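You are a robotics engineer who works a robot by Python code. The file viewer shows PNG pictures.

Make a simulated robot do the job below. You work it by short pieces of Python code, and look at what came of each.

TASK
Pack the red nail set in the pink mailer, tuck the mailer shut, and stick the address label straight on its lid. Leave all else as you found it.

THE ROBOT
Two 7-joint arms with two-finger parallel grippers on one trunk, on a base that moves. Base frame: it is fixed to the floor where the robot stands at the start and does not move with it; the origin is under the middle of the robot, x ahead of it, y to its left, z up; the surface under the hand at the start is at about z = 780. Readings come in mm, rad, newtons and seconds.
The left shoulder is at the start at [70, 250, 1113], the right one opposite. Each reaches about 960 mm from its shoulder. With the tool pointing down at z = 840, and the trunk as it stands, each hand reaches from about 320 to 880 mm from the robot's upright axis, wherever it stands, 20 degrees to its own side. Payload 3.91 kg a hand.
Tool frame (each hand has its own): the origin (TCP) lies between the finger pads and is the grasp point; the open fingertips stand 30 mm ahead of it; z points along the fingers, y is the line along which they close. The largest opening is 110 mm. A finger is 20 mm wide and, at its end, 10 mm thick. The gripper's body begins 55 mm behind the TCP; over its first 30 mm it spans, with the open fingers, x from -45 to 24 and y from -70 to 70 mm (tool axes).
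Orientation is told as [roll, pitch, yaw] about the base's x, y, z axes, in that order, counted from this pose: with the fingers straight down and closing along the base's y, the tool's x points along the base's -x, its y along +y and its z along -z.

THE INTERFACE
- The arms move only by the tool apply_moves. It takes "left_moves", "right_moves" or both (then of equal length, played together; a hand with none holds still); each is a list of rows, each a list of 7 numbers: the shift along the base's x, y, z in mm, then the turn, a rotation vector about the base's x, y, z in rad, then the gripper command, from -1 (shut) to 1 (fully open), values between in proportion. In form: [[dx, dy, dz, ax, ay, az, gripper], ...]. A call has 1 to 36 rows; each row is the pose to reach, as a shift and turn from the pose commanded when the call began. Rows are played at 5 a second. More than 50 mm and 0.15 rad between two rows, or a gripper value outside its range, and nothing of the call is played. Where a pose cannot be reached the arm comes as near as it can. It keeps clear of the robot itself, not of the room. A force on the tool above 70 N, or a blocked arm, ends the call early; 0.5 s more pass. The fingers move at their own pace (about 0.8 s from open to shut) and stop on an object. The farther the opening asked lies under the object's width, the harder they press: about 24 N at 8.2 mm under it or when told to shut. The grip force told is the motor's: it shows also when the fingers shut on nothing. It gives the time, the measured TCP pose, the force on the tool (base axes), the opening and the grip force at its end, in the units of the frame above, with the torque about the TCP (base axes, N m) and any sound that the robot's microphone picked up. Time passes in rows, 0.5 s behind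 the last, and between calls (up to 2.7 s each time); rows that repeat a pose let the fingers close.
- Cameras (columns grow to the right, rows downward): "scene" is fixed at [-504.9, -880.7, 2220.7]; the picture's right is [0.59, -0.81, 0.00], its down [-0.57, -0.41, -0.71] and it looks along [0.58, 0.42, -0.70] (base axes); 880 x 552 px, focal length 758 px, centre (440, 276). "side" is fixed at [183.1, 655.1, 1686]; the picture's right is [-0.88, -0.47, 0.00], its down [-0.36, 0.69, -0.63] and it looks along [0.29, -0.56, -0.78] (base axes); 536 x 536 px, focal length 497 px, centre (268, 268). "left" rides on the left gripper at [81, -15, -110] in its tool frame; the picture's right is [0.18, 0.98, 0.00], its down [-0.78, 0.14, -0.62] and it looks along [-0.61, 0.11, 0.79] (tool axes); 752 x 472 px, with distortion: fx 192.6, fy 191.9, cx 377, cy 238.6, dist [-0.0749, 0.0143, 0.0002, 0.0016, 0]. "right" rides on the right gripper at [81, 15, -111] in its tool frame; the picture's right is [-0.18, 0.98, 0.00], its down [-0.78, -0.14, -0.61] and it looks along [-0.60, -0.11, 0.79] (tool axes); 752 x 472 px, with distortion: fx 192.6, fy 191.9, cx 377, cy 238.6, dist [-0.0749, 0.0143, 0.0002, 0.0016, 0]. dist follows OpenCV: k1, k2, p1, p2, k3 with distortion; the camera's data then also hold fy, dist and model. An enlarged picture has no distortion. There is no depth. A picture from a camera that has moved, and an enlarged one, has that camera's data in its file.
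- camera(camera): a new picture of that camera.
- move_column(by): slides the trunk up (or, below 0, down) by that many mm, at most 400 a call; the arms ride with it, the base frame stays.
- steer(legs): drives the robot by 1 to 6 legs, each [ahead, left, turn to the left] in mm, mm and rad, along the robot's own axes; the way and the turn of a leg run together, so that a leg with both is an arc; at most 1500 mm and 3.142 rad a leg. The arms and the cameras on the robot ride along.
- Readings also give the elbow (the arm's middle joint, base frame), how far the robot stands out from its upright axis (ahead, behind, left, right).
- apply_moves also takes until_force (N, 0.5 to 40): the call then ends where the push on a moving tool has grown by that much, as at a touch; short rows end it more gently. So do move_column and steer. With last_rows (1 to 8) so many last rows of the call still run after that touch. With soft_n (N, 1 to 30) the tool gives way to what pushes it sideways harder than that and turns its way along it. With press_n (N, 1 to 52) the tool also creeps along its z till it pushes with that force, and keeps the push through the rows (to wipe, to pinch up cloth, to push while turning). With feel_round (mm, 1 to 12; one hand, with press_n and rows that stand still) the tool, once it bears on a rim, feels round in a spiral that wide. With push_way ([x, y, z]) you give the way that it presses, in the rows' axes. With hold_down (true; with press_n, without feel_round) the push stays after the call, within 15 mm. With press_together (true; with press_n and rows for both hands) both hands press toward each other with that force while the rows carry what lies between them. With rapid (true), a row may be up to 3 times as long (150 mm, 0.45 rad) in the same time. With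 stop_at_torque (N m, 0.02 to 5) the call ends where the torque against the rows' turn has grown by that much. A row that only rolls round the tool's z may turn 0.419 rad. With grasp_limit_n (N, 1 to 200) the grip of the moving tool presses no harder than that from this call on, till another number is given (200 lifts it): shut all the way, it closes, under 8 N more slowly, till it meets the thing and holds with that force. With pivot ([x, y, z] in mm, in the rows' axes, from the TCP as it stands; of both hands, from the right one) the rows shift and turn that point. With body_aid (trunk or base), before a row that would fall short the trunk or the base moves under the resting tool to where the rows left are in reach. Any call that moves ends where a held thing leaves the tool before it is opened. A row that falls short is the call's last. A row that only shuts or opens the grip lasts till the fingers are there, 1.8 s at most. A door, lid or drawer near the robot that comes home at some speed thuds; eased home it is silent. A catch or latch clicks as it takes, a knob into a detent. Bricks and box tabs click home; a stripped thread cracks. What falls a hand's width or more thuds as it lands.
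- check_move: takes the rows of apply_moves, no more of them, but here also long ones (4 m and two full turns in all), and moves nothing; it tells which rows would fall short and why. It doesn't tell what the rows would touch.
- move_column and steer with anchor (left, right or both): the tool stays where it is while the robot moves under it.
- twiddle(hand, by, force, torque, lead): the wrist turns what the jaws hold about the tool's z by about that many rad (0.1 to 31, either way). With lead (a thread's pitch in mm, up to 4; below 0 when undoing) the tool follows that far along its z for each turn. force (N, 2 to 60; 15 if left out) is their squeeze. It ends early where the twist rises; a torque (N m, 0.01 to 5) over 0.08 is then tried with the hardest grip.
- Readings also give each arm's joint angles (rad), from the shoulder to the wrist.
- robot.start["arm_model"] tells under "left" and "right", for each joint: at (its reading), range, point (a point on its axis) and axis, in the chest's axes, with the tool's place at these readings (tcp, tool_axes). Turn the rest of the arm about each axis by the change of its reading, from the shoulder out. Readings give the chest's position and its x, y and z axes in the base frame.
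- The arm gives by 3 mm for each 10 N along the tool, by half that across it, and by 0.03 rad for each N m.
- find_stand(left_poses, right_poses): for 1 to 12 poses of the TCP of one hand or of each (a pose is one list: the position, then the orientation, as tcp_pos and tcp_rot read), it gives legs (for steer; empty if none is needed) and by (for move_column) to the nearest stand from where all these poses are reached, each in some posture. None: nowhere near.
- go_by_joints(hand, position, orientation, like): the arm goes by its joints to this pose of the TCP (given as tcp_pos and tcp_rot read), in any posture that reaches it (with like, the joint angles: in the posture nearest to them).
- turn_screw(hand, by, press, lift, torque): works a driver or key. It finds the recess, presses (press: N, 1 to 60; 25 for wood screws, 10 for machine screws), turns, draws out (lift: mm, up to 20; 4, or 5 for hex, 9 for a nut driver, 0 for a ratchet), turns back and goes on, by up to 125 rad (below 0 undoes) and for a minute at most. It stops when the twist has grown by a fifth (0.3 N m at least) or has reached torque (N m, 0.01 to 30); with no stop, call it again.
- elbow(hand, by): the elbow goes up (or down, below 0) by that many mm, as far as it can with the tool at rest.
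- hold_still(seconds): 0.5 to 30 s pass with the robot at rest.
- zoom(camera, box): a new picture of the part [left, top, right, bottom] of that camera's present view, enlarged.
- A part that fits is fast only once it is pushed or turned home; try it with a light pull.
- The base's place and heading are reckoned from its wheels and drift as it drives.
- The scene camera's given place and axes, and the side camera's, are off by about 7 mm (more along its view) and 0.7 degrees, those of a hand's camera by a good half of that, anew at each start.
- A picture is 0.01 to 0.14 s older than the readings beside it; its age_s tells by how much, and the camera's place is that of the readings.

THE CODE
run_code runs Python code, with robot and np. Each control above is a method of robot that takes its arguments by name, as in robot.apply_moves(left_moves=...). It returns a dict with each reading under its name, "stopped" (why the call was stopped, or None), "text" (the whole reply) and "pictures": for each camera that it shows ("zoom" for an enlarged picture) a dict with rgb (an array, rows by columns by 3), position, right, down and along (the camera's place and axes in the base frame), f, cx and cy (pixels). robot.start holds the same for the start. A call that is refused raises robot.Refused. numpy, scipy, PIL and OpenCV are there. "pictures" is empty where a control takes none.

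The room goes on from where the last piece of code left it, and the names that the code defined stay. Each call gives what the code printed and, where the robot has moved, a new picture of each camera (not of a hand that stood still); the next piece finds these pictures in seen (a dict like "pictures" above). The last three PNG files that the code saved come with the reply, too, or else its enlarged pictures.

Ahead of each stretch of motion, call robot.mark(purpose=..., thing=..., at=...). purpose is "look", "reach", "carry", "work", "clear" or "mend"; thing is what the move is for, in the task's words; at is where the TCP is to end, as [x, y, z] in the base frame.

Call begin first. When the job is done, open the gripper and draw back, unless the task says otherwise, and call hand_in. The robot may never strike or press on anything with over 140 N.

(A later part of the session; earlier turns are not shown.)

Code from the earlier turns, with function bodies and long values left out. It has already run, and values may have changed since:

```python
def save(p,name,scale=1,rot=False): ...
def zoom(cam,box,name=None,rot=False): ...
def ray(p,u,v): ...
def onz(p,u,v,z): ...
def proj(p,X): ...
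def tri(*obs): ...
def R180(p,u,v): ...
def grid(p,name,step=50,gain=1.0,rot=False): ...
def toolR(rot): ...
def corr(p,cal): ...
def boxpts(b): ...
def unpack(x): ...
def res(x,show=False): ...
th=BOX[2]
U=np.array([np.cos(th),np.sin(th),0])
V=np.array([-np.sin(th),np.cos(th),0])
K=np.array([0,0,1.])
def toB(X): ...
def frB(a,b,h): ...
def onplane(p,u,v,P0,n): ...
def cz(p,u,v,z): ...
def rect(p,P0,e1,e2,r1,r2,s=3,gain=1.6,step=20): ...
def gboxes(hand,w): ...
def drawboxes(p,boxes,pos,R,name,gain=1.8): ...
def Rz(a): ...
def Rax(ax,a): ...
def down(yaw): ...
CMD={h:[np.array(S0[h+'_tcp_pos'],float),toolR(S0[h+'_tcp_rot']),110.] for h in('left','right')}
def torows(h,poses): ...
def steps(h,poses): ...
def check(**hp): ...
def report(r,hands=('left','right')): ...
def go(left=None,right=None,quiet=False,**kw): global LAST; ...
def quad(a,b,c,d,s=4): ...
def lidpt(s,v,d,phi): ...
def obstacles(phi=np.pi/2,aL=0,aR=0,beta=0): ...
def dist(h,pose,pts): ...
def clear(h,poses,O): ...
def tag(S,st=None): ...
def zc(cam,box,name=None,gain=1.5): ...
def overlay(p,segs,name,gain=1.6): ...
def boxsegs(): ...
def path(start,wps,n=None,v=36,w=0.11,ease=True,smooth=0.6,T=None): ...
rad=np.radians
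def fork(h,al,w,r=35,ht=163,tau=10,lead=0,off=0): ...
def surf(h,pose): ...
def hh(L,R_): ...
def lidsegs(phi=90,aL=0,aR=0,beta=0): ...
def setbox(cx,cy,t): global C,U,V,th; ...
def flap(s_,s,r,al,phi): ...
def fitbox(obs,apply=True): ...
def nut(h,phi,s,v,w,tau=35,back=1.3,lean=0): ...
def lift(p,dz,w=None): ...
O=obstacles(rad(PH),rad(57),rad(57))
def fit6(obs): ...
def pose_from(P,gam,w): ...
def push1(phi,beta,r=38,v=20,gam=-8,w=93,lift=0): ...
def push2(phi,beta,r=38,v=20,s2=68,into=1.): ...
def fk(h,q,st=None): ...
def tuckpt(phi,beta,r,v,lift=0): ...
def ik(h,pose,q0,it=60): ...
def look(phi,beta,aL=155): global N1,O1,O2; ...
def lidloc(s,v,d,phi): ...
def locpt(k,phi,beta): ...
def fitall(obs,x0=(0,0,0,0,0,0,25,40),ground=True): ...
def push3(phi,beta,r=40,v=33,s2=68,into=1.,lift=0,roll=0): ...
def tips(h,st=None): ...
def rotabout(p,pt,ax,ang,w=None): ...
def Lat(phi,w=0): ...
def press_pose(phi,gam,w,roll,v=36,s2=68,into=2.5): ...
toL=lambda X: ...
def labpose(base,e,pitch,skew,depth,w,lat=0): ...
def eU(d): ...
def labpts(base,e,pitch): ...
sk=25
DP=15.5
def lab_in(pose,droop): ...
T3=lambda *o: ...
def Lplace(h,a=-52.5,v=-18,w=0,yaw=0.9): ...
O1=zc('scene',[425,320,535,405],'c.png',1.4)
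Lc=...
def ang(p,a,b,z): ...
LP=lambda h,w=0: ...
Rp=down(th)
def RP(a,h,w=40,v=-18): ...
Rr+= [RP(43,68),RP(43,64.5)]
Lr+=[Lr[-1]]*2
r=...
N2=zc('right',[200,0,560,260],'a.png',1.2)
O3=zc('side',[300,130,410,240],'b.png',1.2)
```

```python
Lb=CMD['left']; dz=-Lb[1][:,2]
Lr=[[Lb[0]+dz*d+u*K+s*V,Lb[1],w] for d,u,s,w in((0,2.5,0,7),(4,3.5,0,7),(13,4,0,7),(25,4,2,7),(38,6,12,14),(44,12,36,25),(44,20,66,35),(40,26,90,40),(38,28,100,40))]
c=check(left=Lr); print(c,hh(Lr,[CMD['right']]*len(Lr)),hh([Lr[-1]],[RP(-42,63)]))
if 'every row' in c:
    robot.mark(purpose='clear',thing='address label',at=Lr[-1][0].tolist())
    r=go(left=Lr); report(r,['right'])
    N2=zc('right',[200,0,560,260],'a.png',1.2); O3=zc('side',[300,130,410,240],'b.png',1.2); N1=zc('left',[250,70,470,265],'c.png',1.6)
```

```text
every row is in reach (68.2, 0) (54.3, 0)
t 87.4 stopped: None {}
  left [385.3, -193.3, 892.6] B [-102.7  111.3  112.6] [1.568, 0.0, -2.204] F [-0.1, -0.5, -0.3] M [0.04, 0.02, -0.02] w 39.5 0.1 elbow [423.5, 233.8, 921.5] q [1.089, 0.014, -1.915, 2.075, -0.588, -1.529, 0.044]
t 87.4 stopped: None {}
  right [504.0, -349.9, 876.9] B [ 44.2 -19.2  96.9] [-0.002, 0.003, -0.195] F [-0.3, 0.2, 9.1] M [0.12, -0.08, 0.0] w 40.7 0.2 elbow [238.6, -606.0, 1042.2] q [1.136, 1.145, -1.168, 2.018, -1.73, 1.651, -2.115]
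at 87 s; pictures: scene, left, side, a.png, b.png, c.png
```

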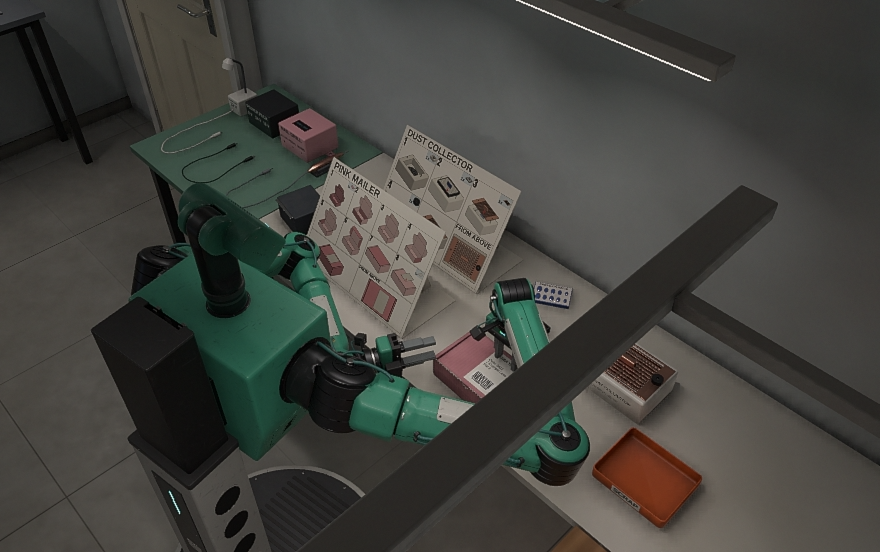

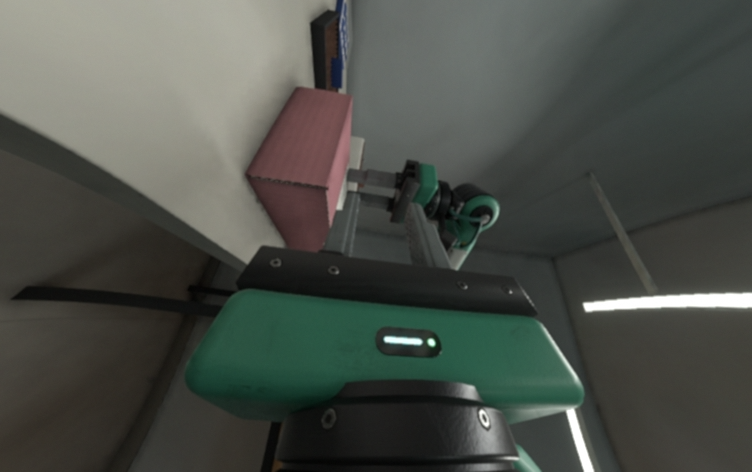

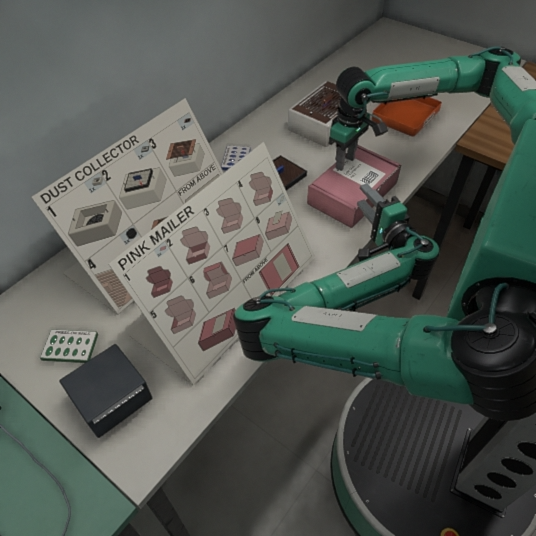

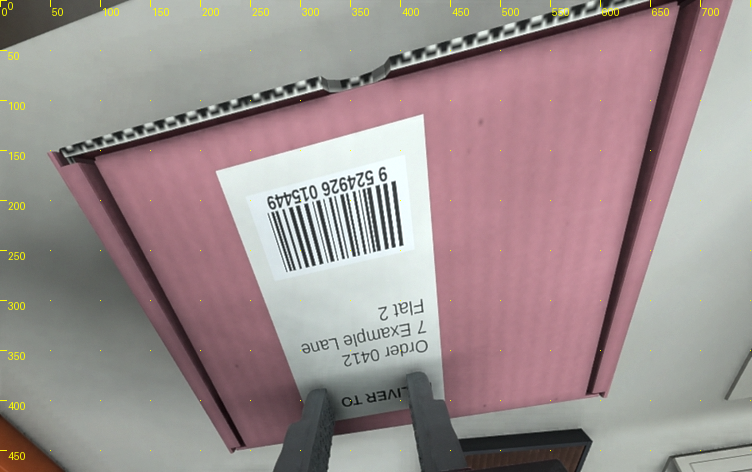

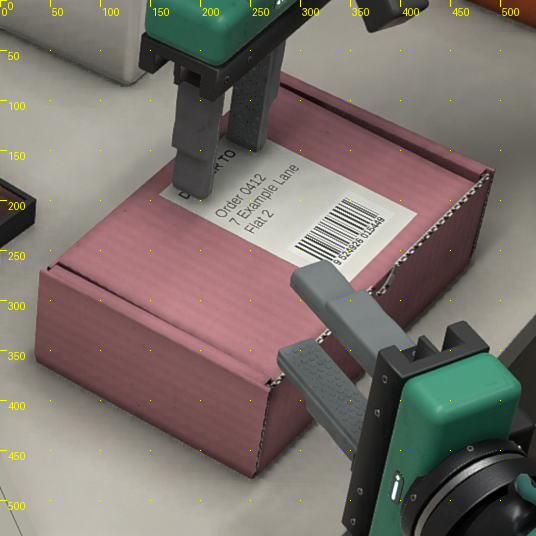

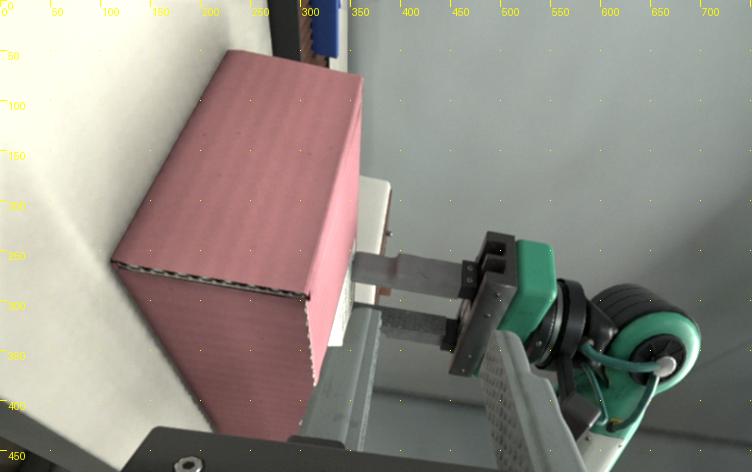

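```python
print([toB(cz(N2,u,v,845)) for u,v in((423,114),(216,171))])
robot.mark(purpose='work',thing='address label',at=RP(-42,64)[0].tolist())
r=go(right=[CMD['right']]*2,press_n=15)
a0=44
for a1,h1 in((0,65.5),(-42,64.5)):
    CMD['right'][0]=CMD['right'][0]-0.3*max(0,r['right_contact_force'][2])*K*0.5
    hop=[RP(a0,72),RP(a0-5,77),RP((a0+a1)/2,79),RP(a1+5,77),RP(a1,72),RP(a1,h1+1.5)]
    r=go(right=hop); print('   aimed',toB(hop[-1][0]))
    if r['stopped']: break
    r=go(right=[CMD['right']]*5,press_n=15); a0=a1
    if r['stopped']: break
N2=zc('right',[130,60,640,290],'a.png',1.2); O3=zc('side',[300,130,410,240],'b.png',1.2)
```

```text
[array([-55.9,  19.1,  65. ]), array([-54.9, -53.7,  65. ])]
t 88.0 stopped: None {}
  right [504.0, -349.7, 876.8] B [ 44.2 -19.   96.8] [-0.005, -0.001, -0.197] F [-1.3, -2.7, 13.8] M [0.1, -0.14, 0.02] w 40.6 0.1 elbow [238.3, -604.2, 1042.5] q [1.136, 1.141, -1.168, 2.018, -1.733, 1.651, -2.114]
t 89.4 stopped: None {}
  right [460.2, -339.1, 874.8] B [ -0.8 -17.1  94.8] [-0.007, 0.005, -0.196] F [0.1, -0.3, 4.3] M [0.11, -0.05, -0.03] w 40.7 0.0 elbow [219.2, -616.1, 1047.0] q [1.105, 1.204, -1.164, 2.157, -1.726, 1.642, -2.032]
   aimed [  0. -18.  97.]
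t 90.7 stopped: None {}
  right [459.9, -339.1, 874.5] B [ -1.1 -17.1  94.5] [-0.002, -0.003, -0.195] F [-0.8, 0.3, 14.7] M [0.06, -0.13, -0.05] w 40.4 0.0 elbow [215.6, -617.9, 1045.1] q [1.1, 1.208, -1.162, 2.157, -1.731, 1.63, -2.035]
t 92.2 stopped: None {}
  right [419.9, -333.3, 873.4] B [-41.5 -19.2  93.4] [-0.005, 0.004, -0.196] F [0.6, -1.4, 3.2] M [0.03, -0.07, 0.0] w 40.4 0.2 elbow [196.5, -627.5, 1052.3] q [1.07, 1.265, -1.159, 2.276, -1.728, 1.618, -1.969]
   aimed [-42. -18.  96.]
t 93.3 stopped: None {}
  right [419.6, -333.4, 873.1] B [-41.8 -19.4  93.1] [-0.001, -0.005, -0.197] F [-0.1, -2.1, 15.0] M [0.01, -0.2, -0.04] w 40.7 0.0 elbow [195.9, -626.2, 1052.8] q [1.066, 1.269, -1.157, 2.278, -1.735, 1.609, -1.97]
at 93 s; pictures: scene, right, side, a.png, b.png
```

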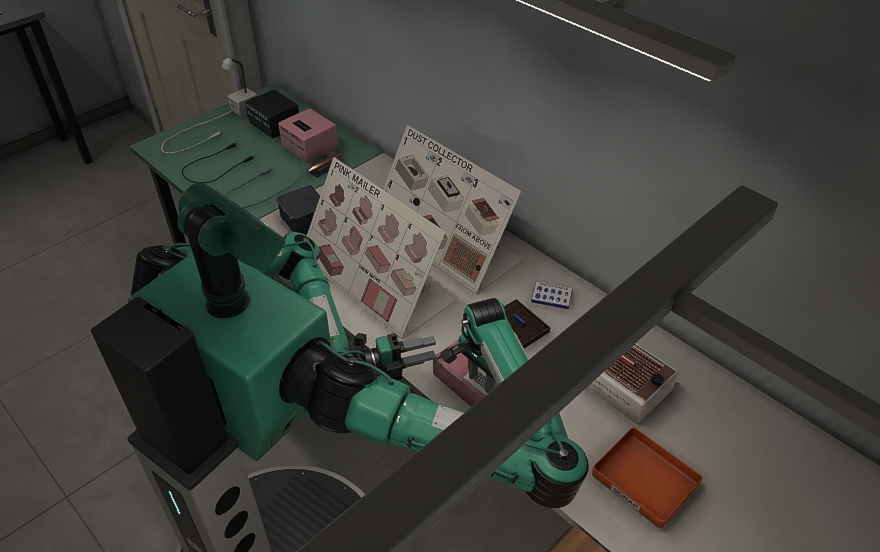

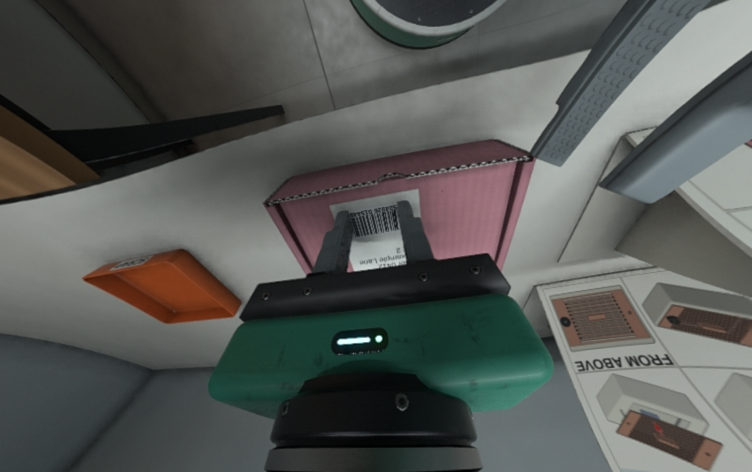

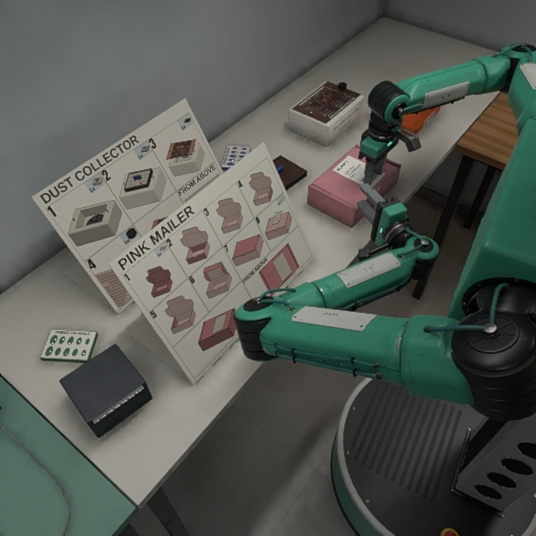

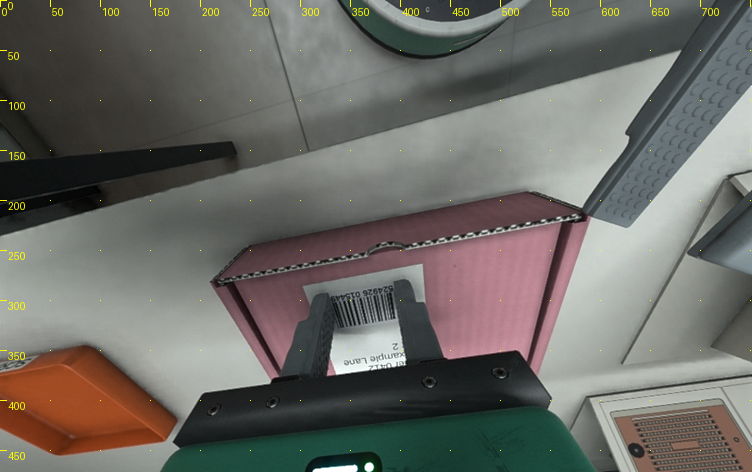

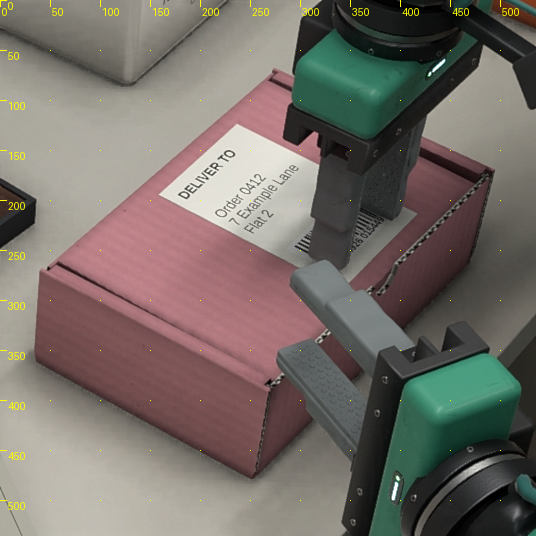

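```python
Rr=path(CMD['right'],[RP(-42,90,44),RP(10,190,110,v=-20)],n=8)
Lr=path(CMD['left'],[[frB(-105,200,190),Rz(rad(-32))@CMD['left'][1],110]],n=8)
c=check(left=Lr,right=Rr); cl=clear('left',Lr,{'card':O['card'],'w':obstacles()['walls']}); print(c,cl,hh(Lr,Rr),steps('left',Lr),steps('right',Rr))
if 'every row' in c and cl['card'][0]>25 and cl['w'][0]>5:
    robot.mark(purpose='clear',thing='pink mailer',at=Rr[-1][0].tolist())
    r=go(left=Lr,right=Rr)
    N2=zc('right',[265,85,485,235]); rect(N2,frB(0,0,64.5),V,U,(130,-130),(90,-90),s=3.5,gain=1.2).save('a.png')
    O3=zc('side',[300,130,410,240],'b.png',1.2); O1=zc('scene',[425,320,535,405],'c.png',1.4)
```

```text
every row is in reach {'card': (88.6, 7, 7), 'w': (22.2, 1, 0)} (60.7, 0) (8, np.float64(19.2), 0.091) (8, np.float64(22.8), 0.003)
t 96.1 stopped: None {}
  left [401.4, -105.3, 969.2] B [-104.   200.8  189.2] [1.563, 0.0, -2.761] F [-0.2, 0.1, 0.2] M [0.02, 0.01, 0.0] w 109.6 0.1 elbow [427.4, 424.1, 1051.5] q [1.417, 0.49, -1.904, 2.332, -0.592, -0.731, 0.279]
  right [470.7, -341.3, 993.9] B [  9.9 -17.2 213.9] [0.001, 0.013, -0.189] F [-0.6, 0.4, -0.6] M [0.0, -0.01, 0.02] w 110.2 0.1 elbow [240.0, -609.3, 1072.5] q [1.286, 1.162, -1.018, 2.108, -1.508, 1.88, -2.026]
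at 96 s; pictures: scene, right, left, side, a.png, b.png, c.png
```

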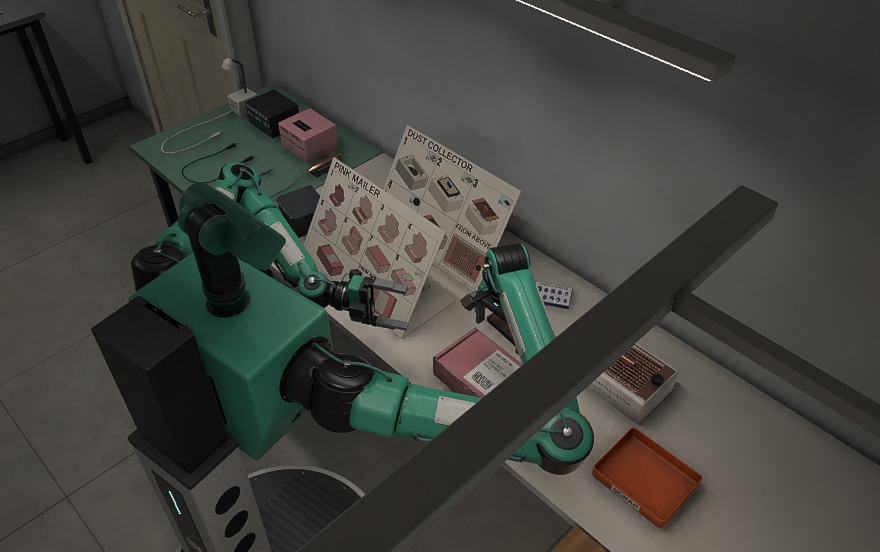

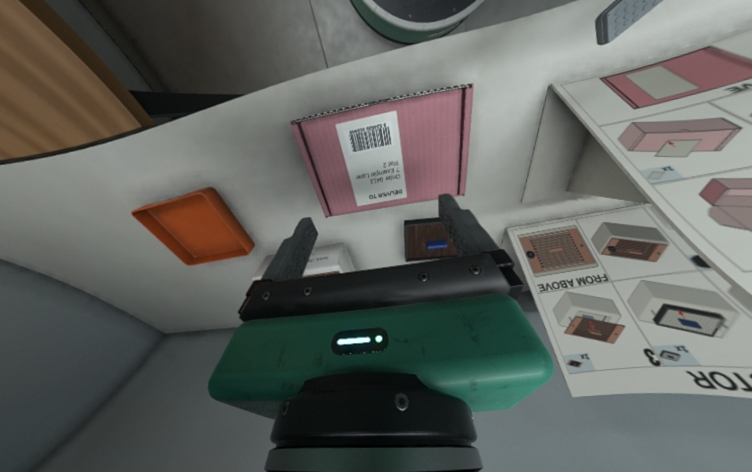

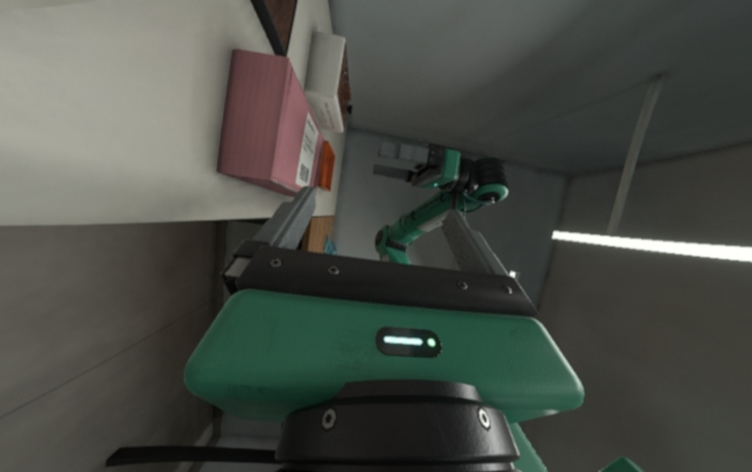

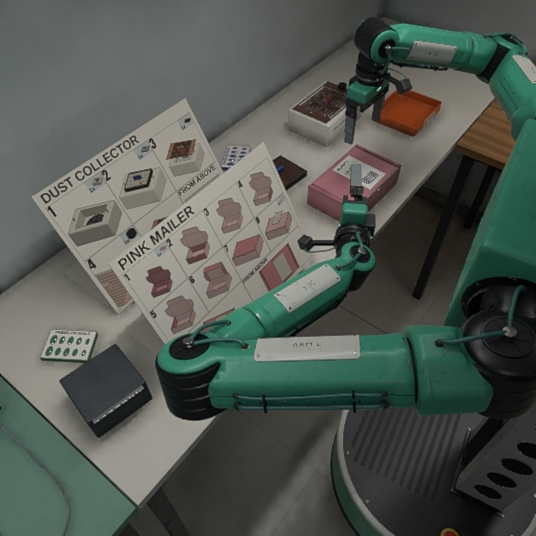

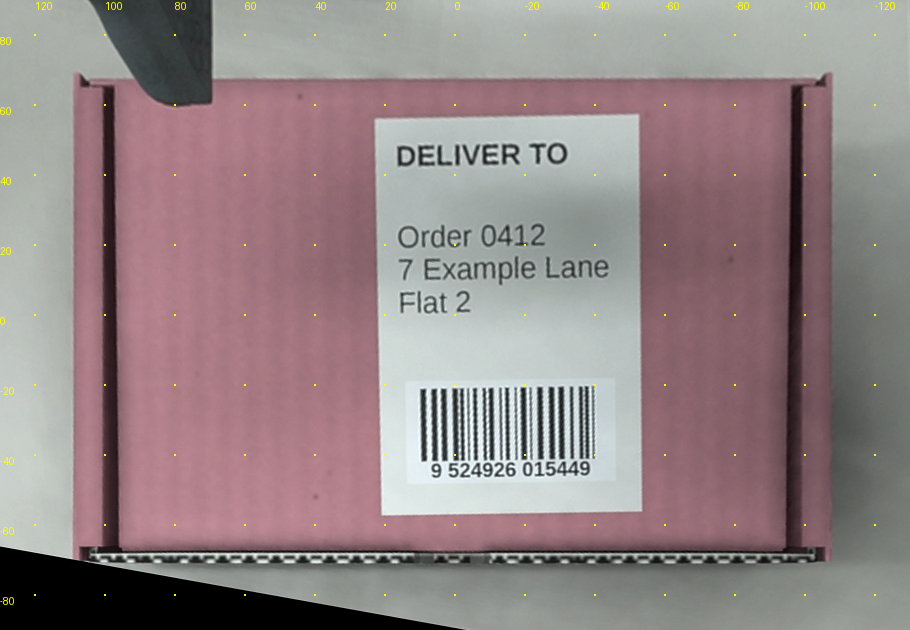

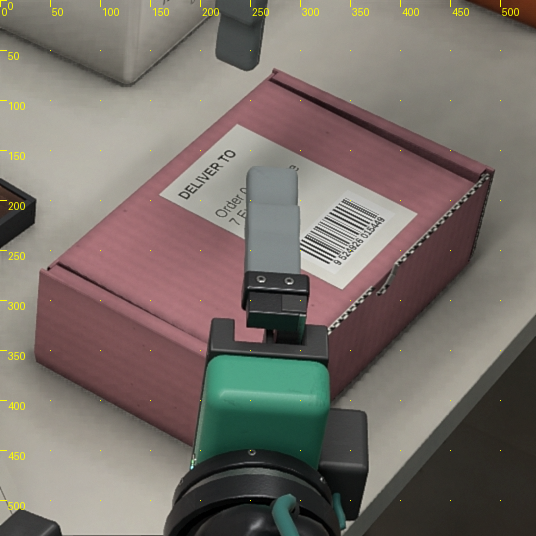

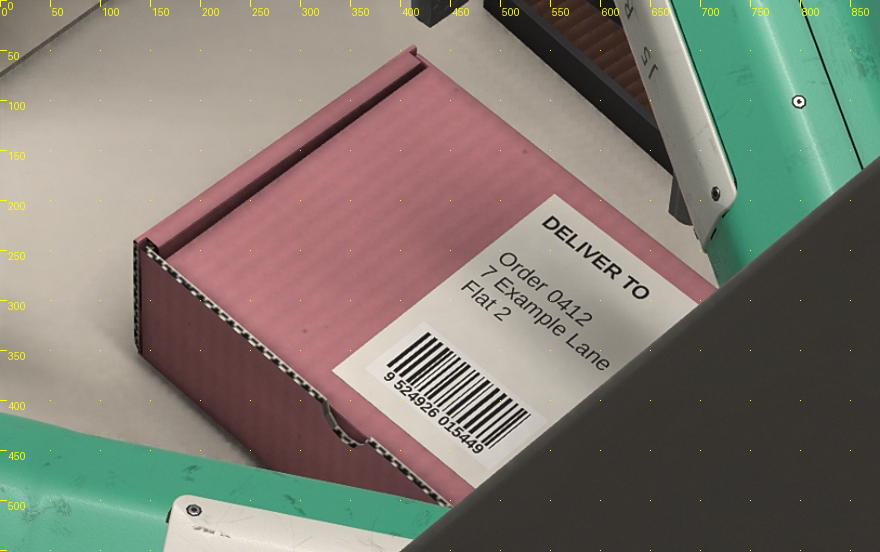

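Request:
hand_in()

```text
Handed in.
```

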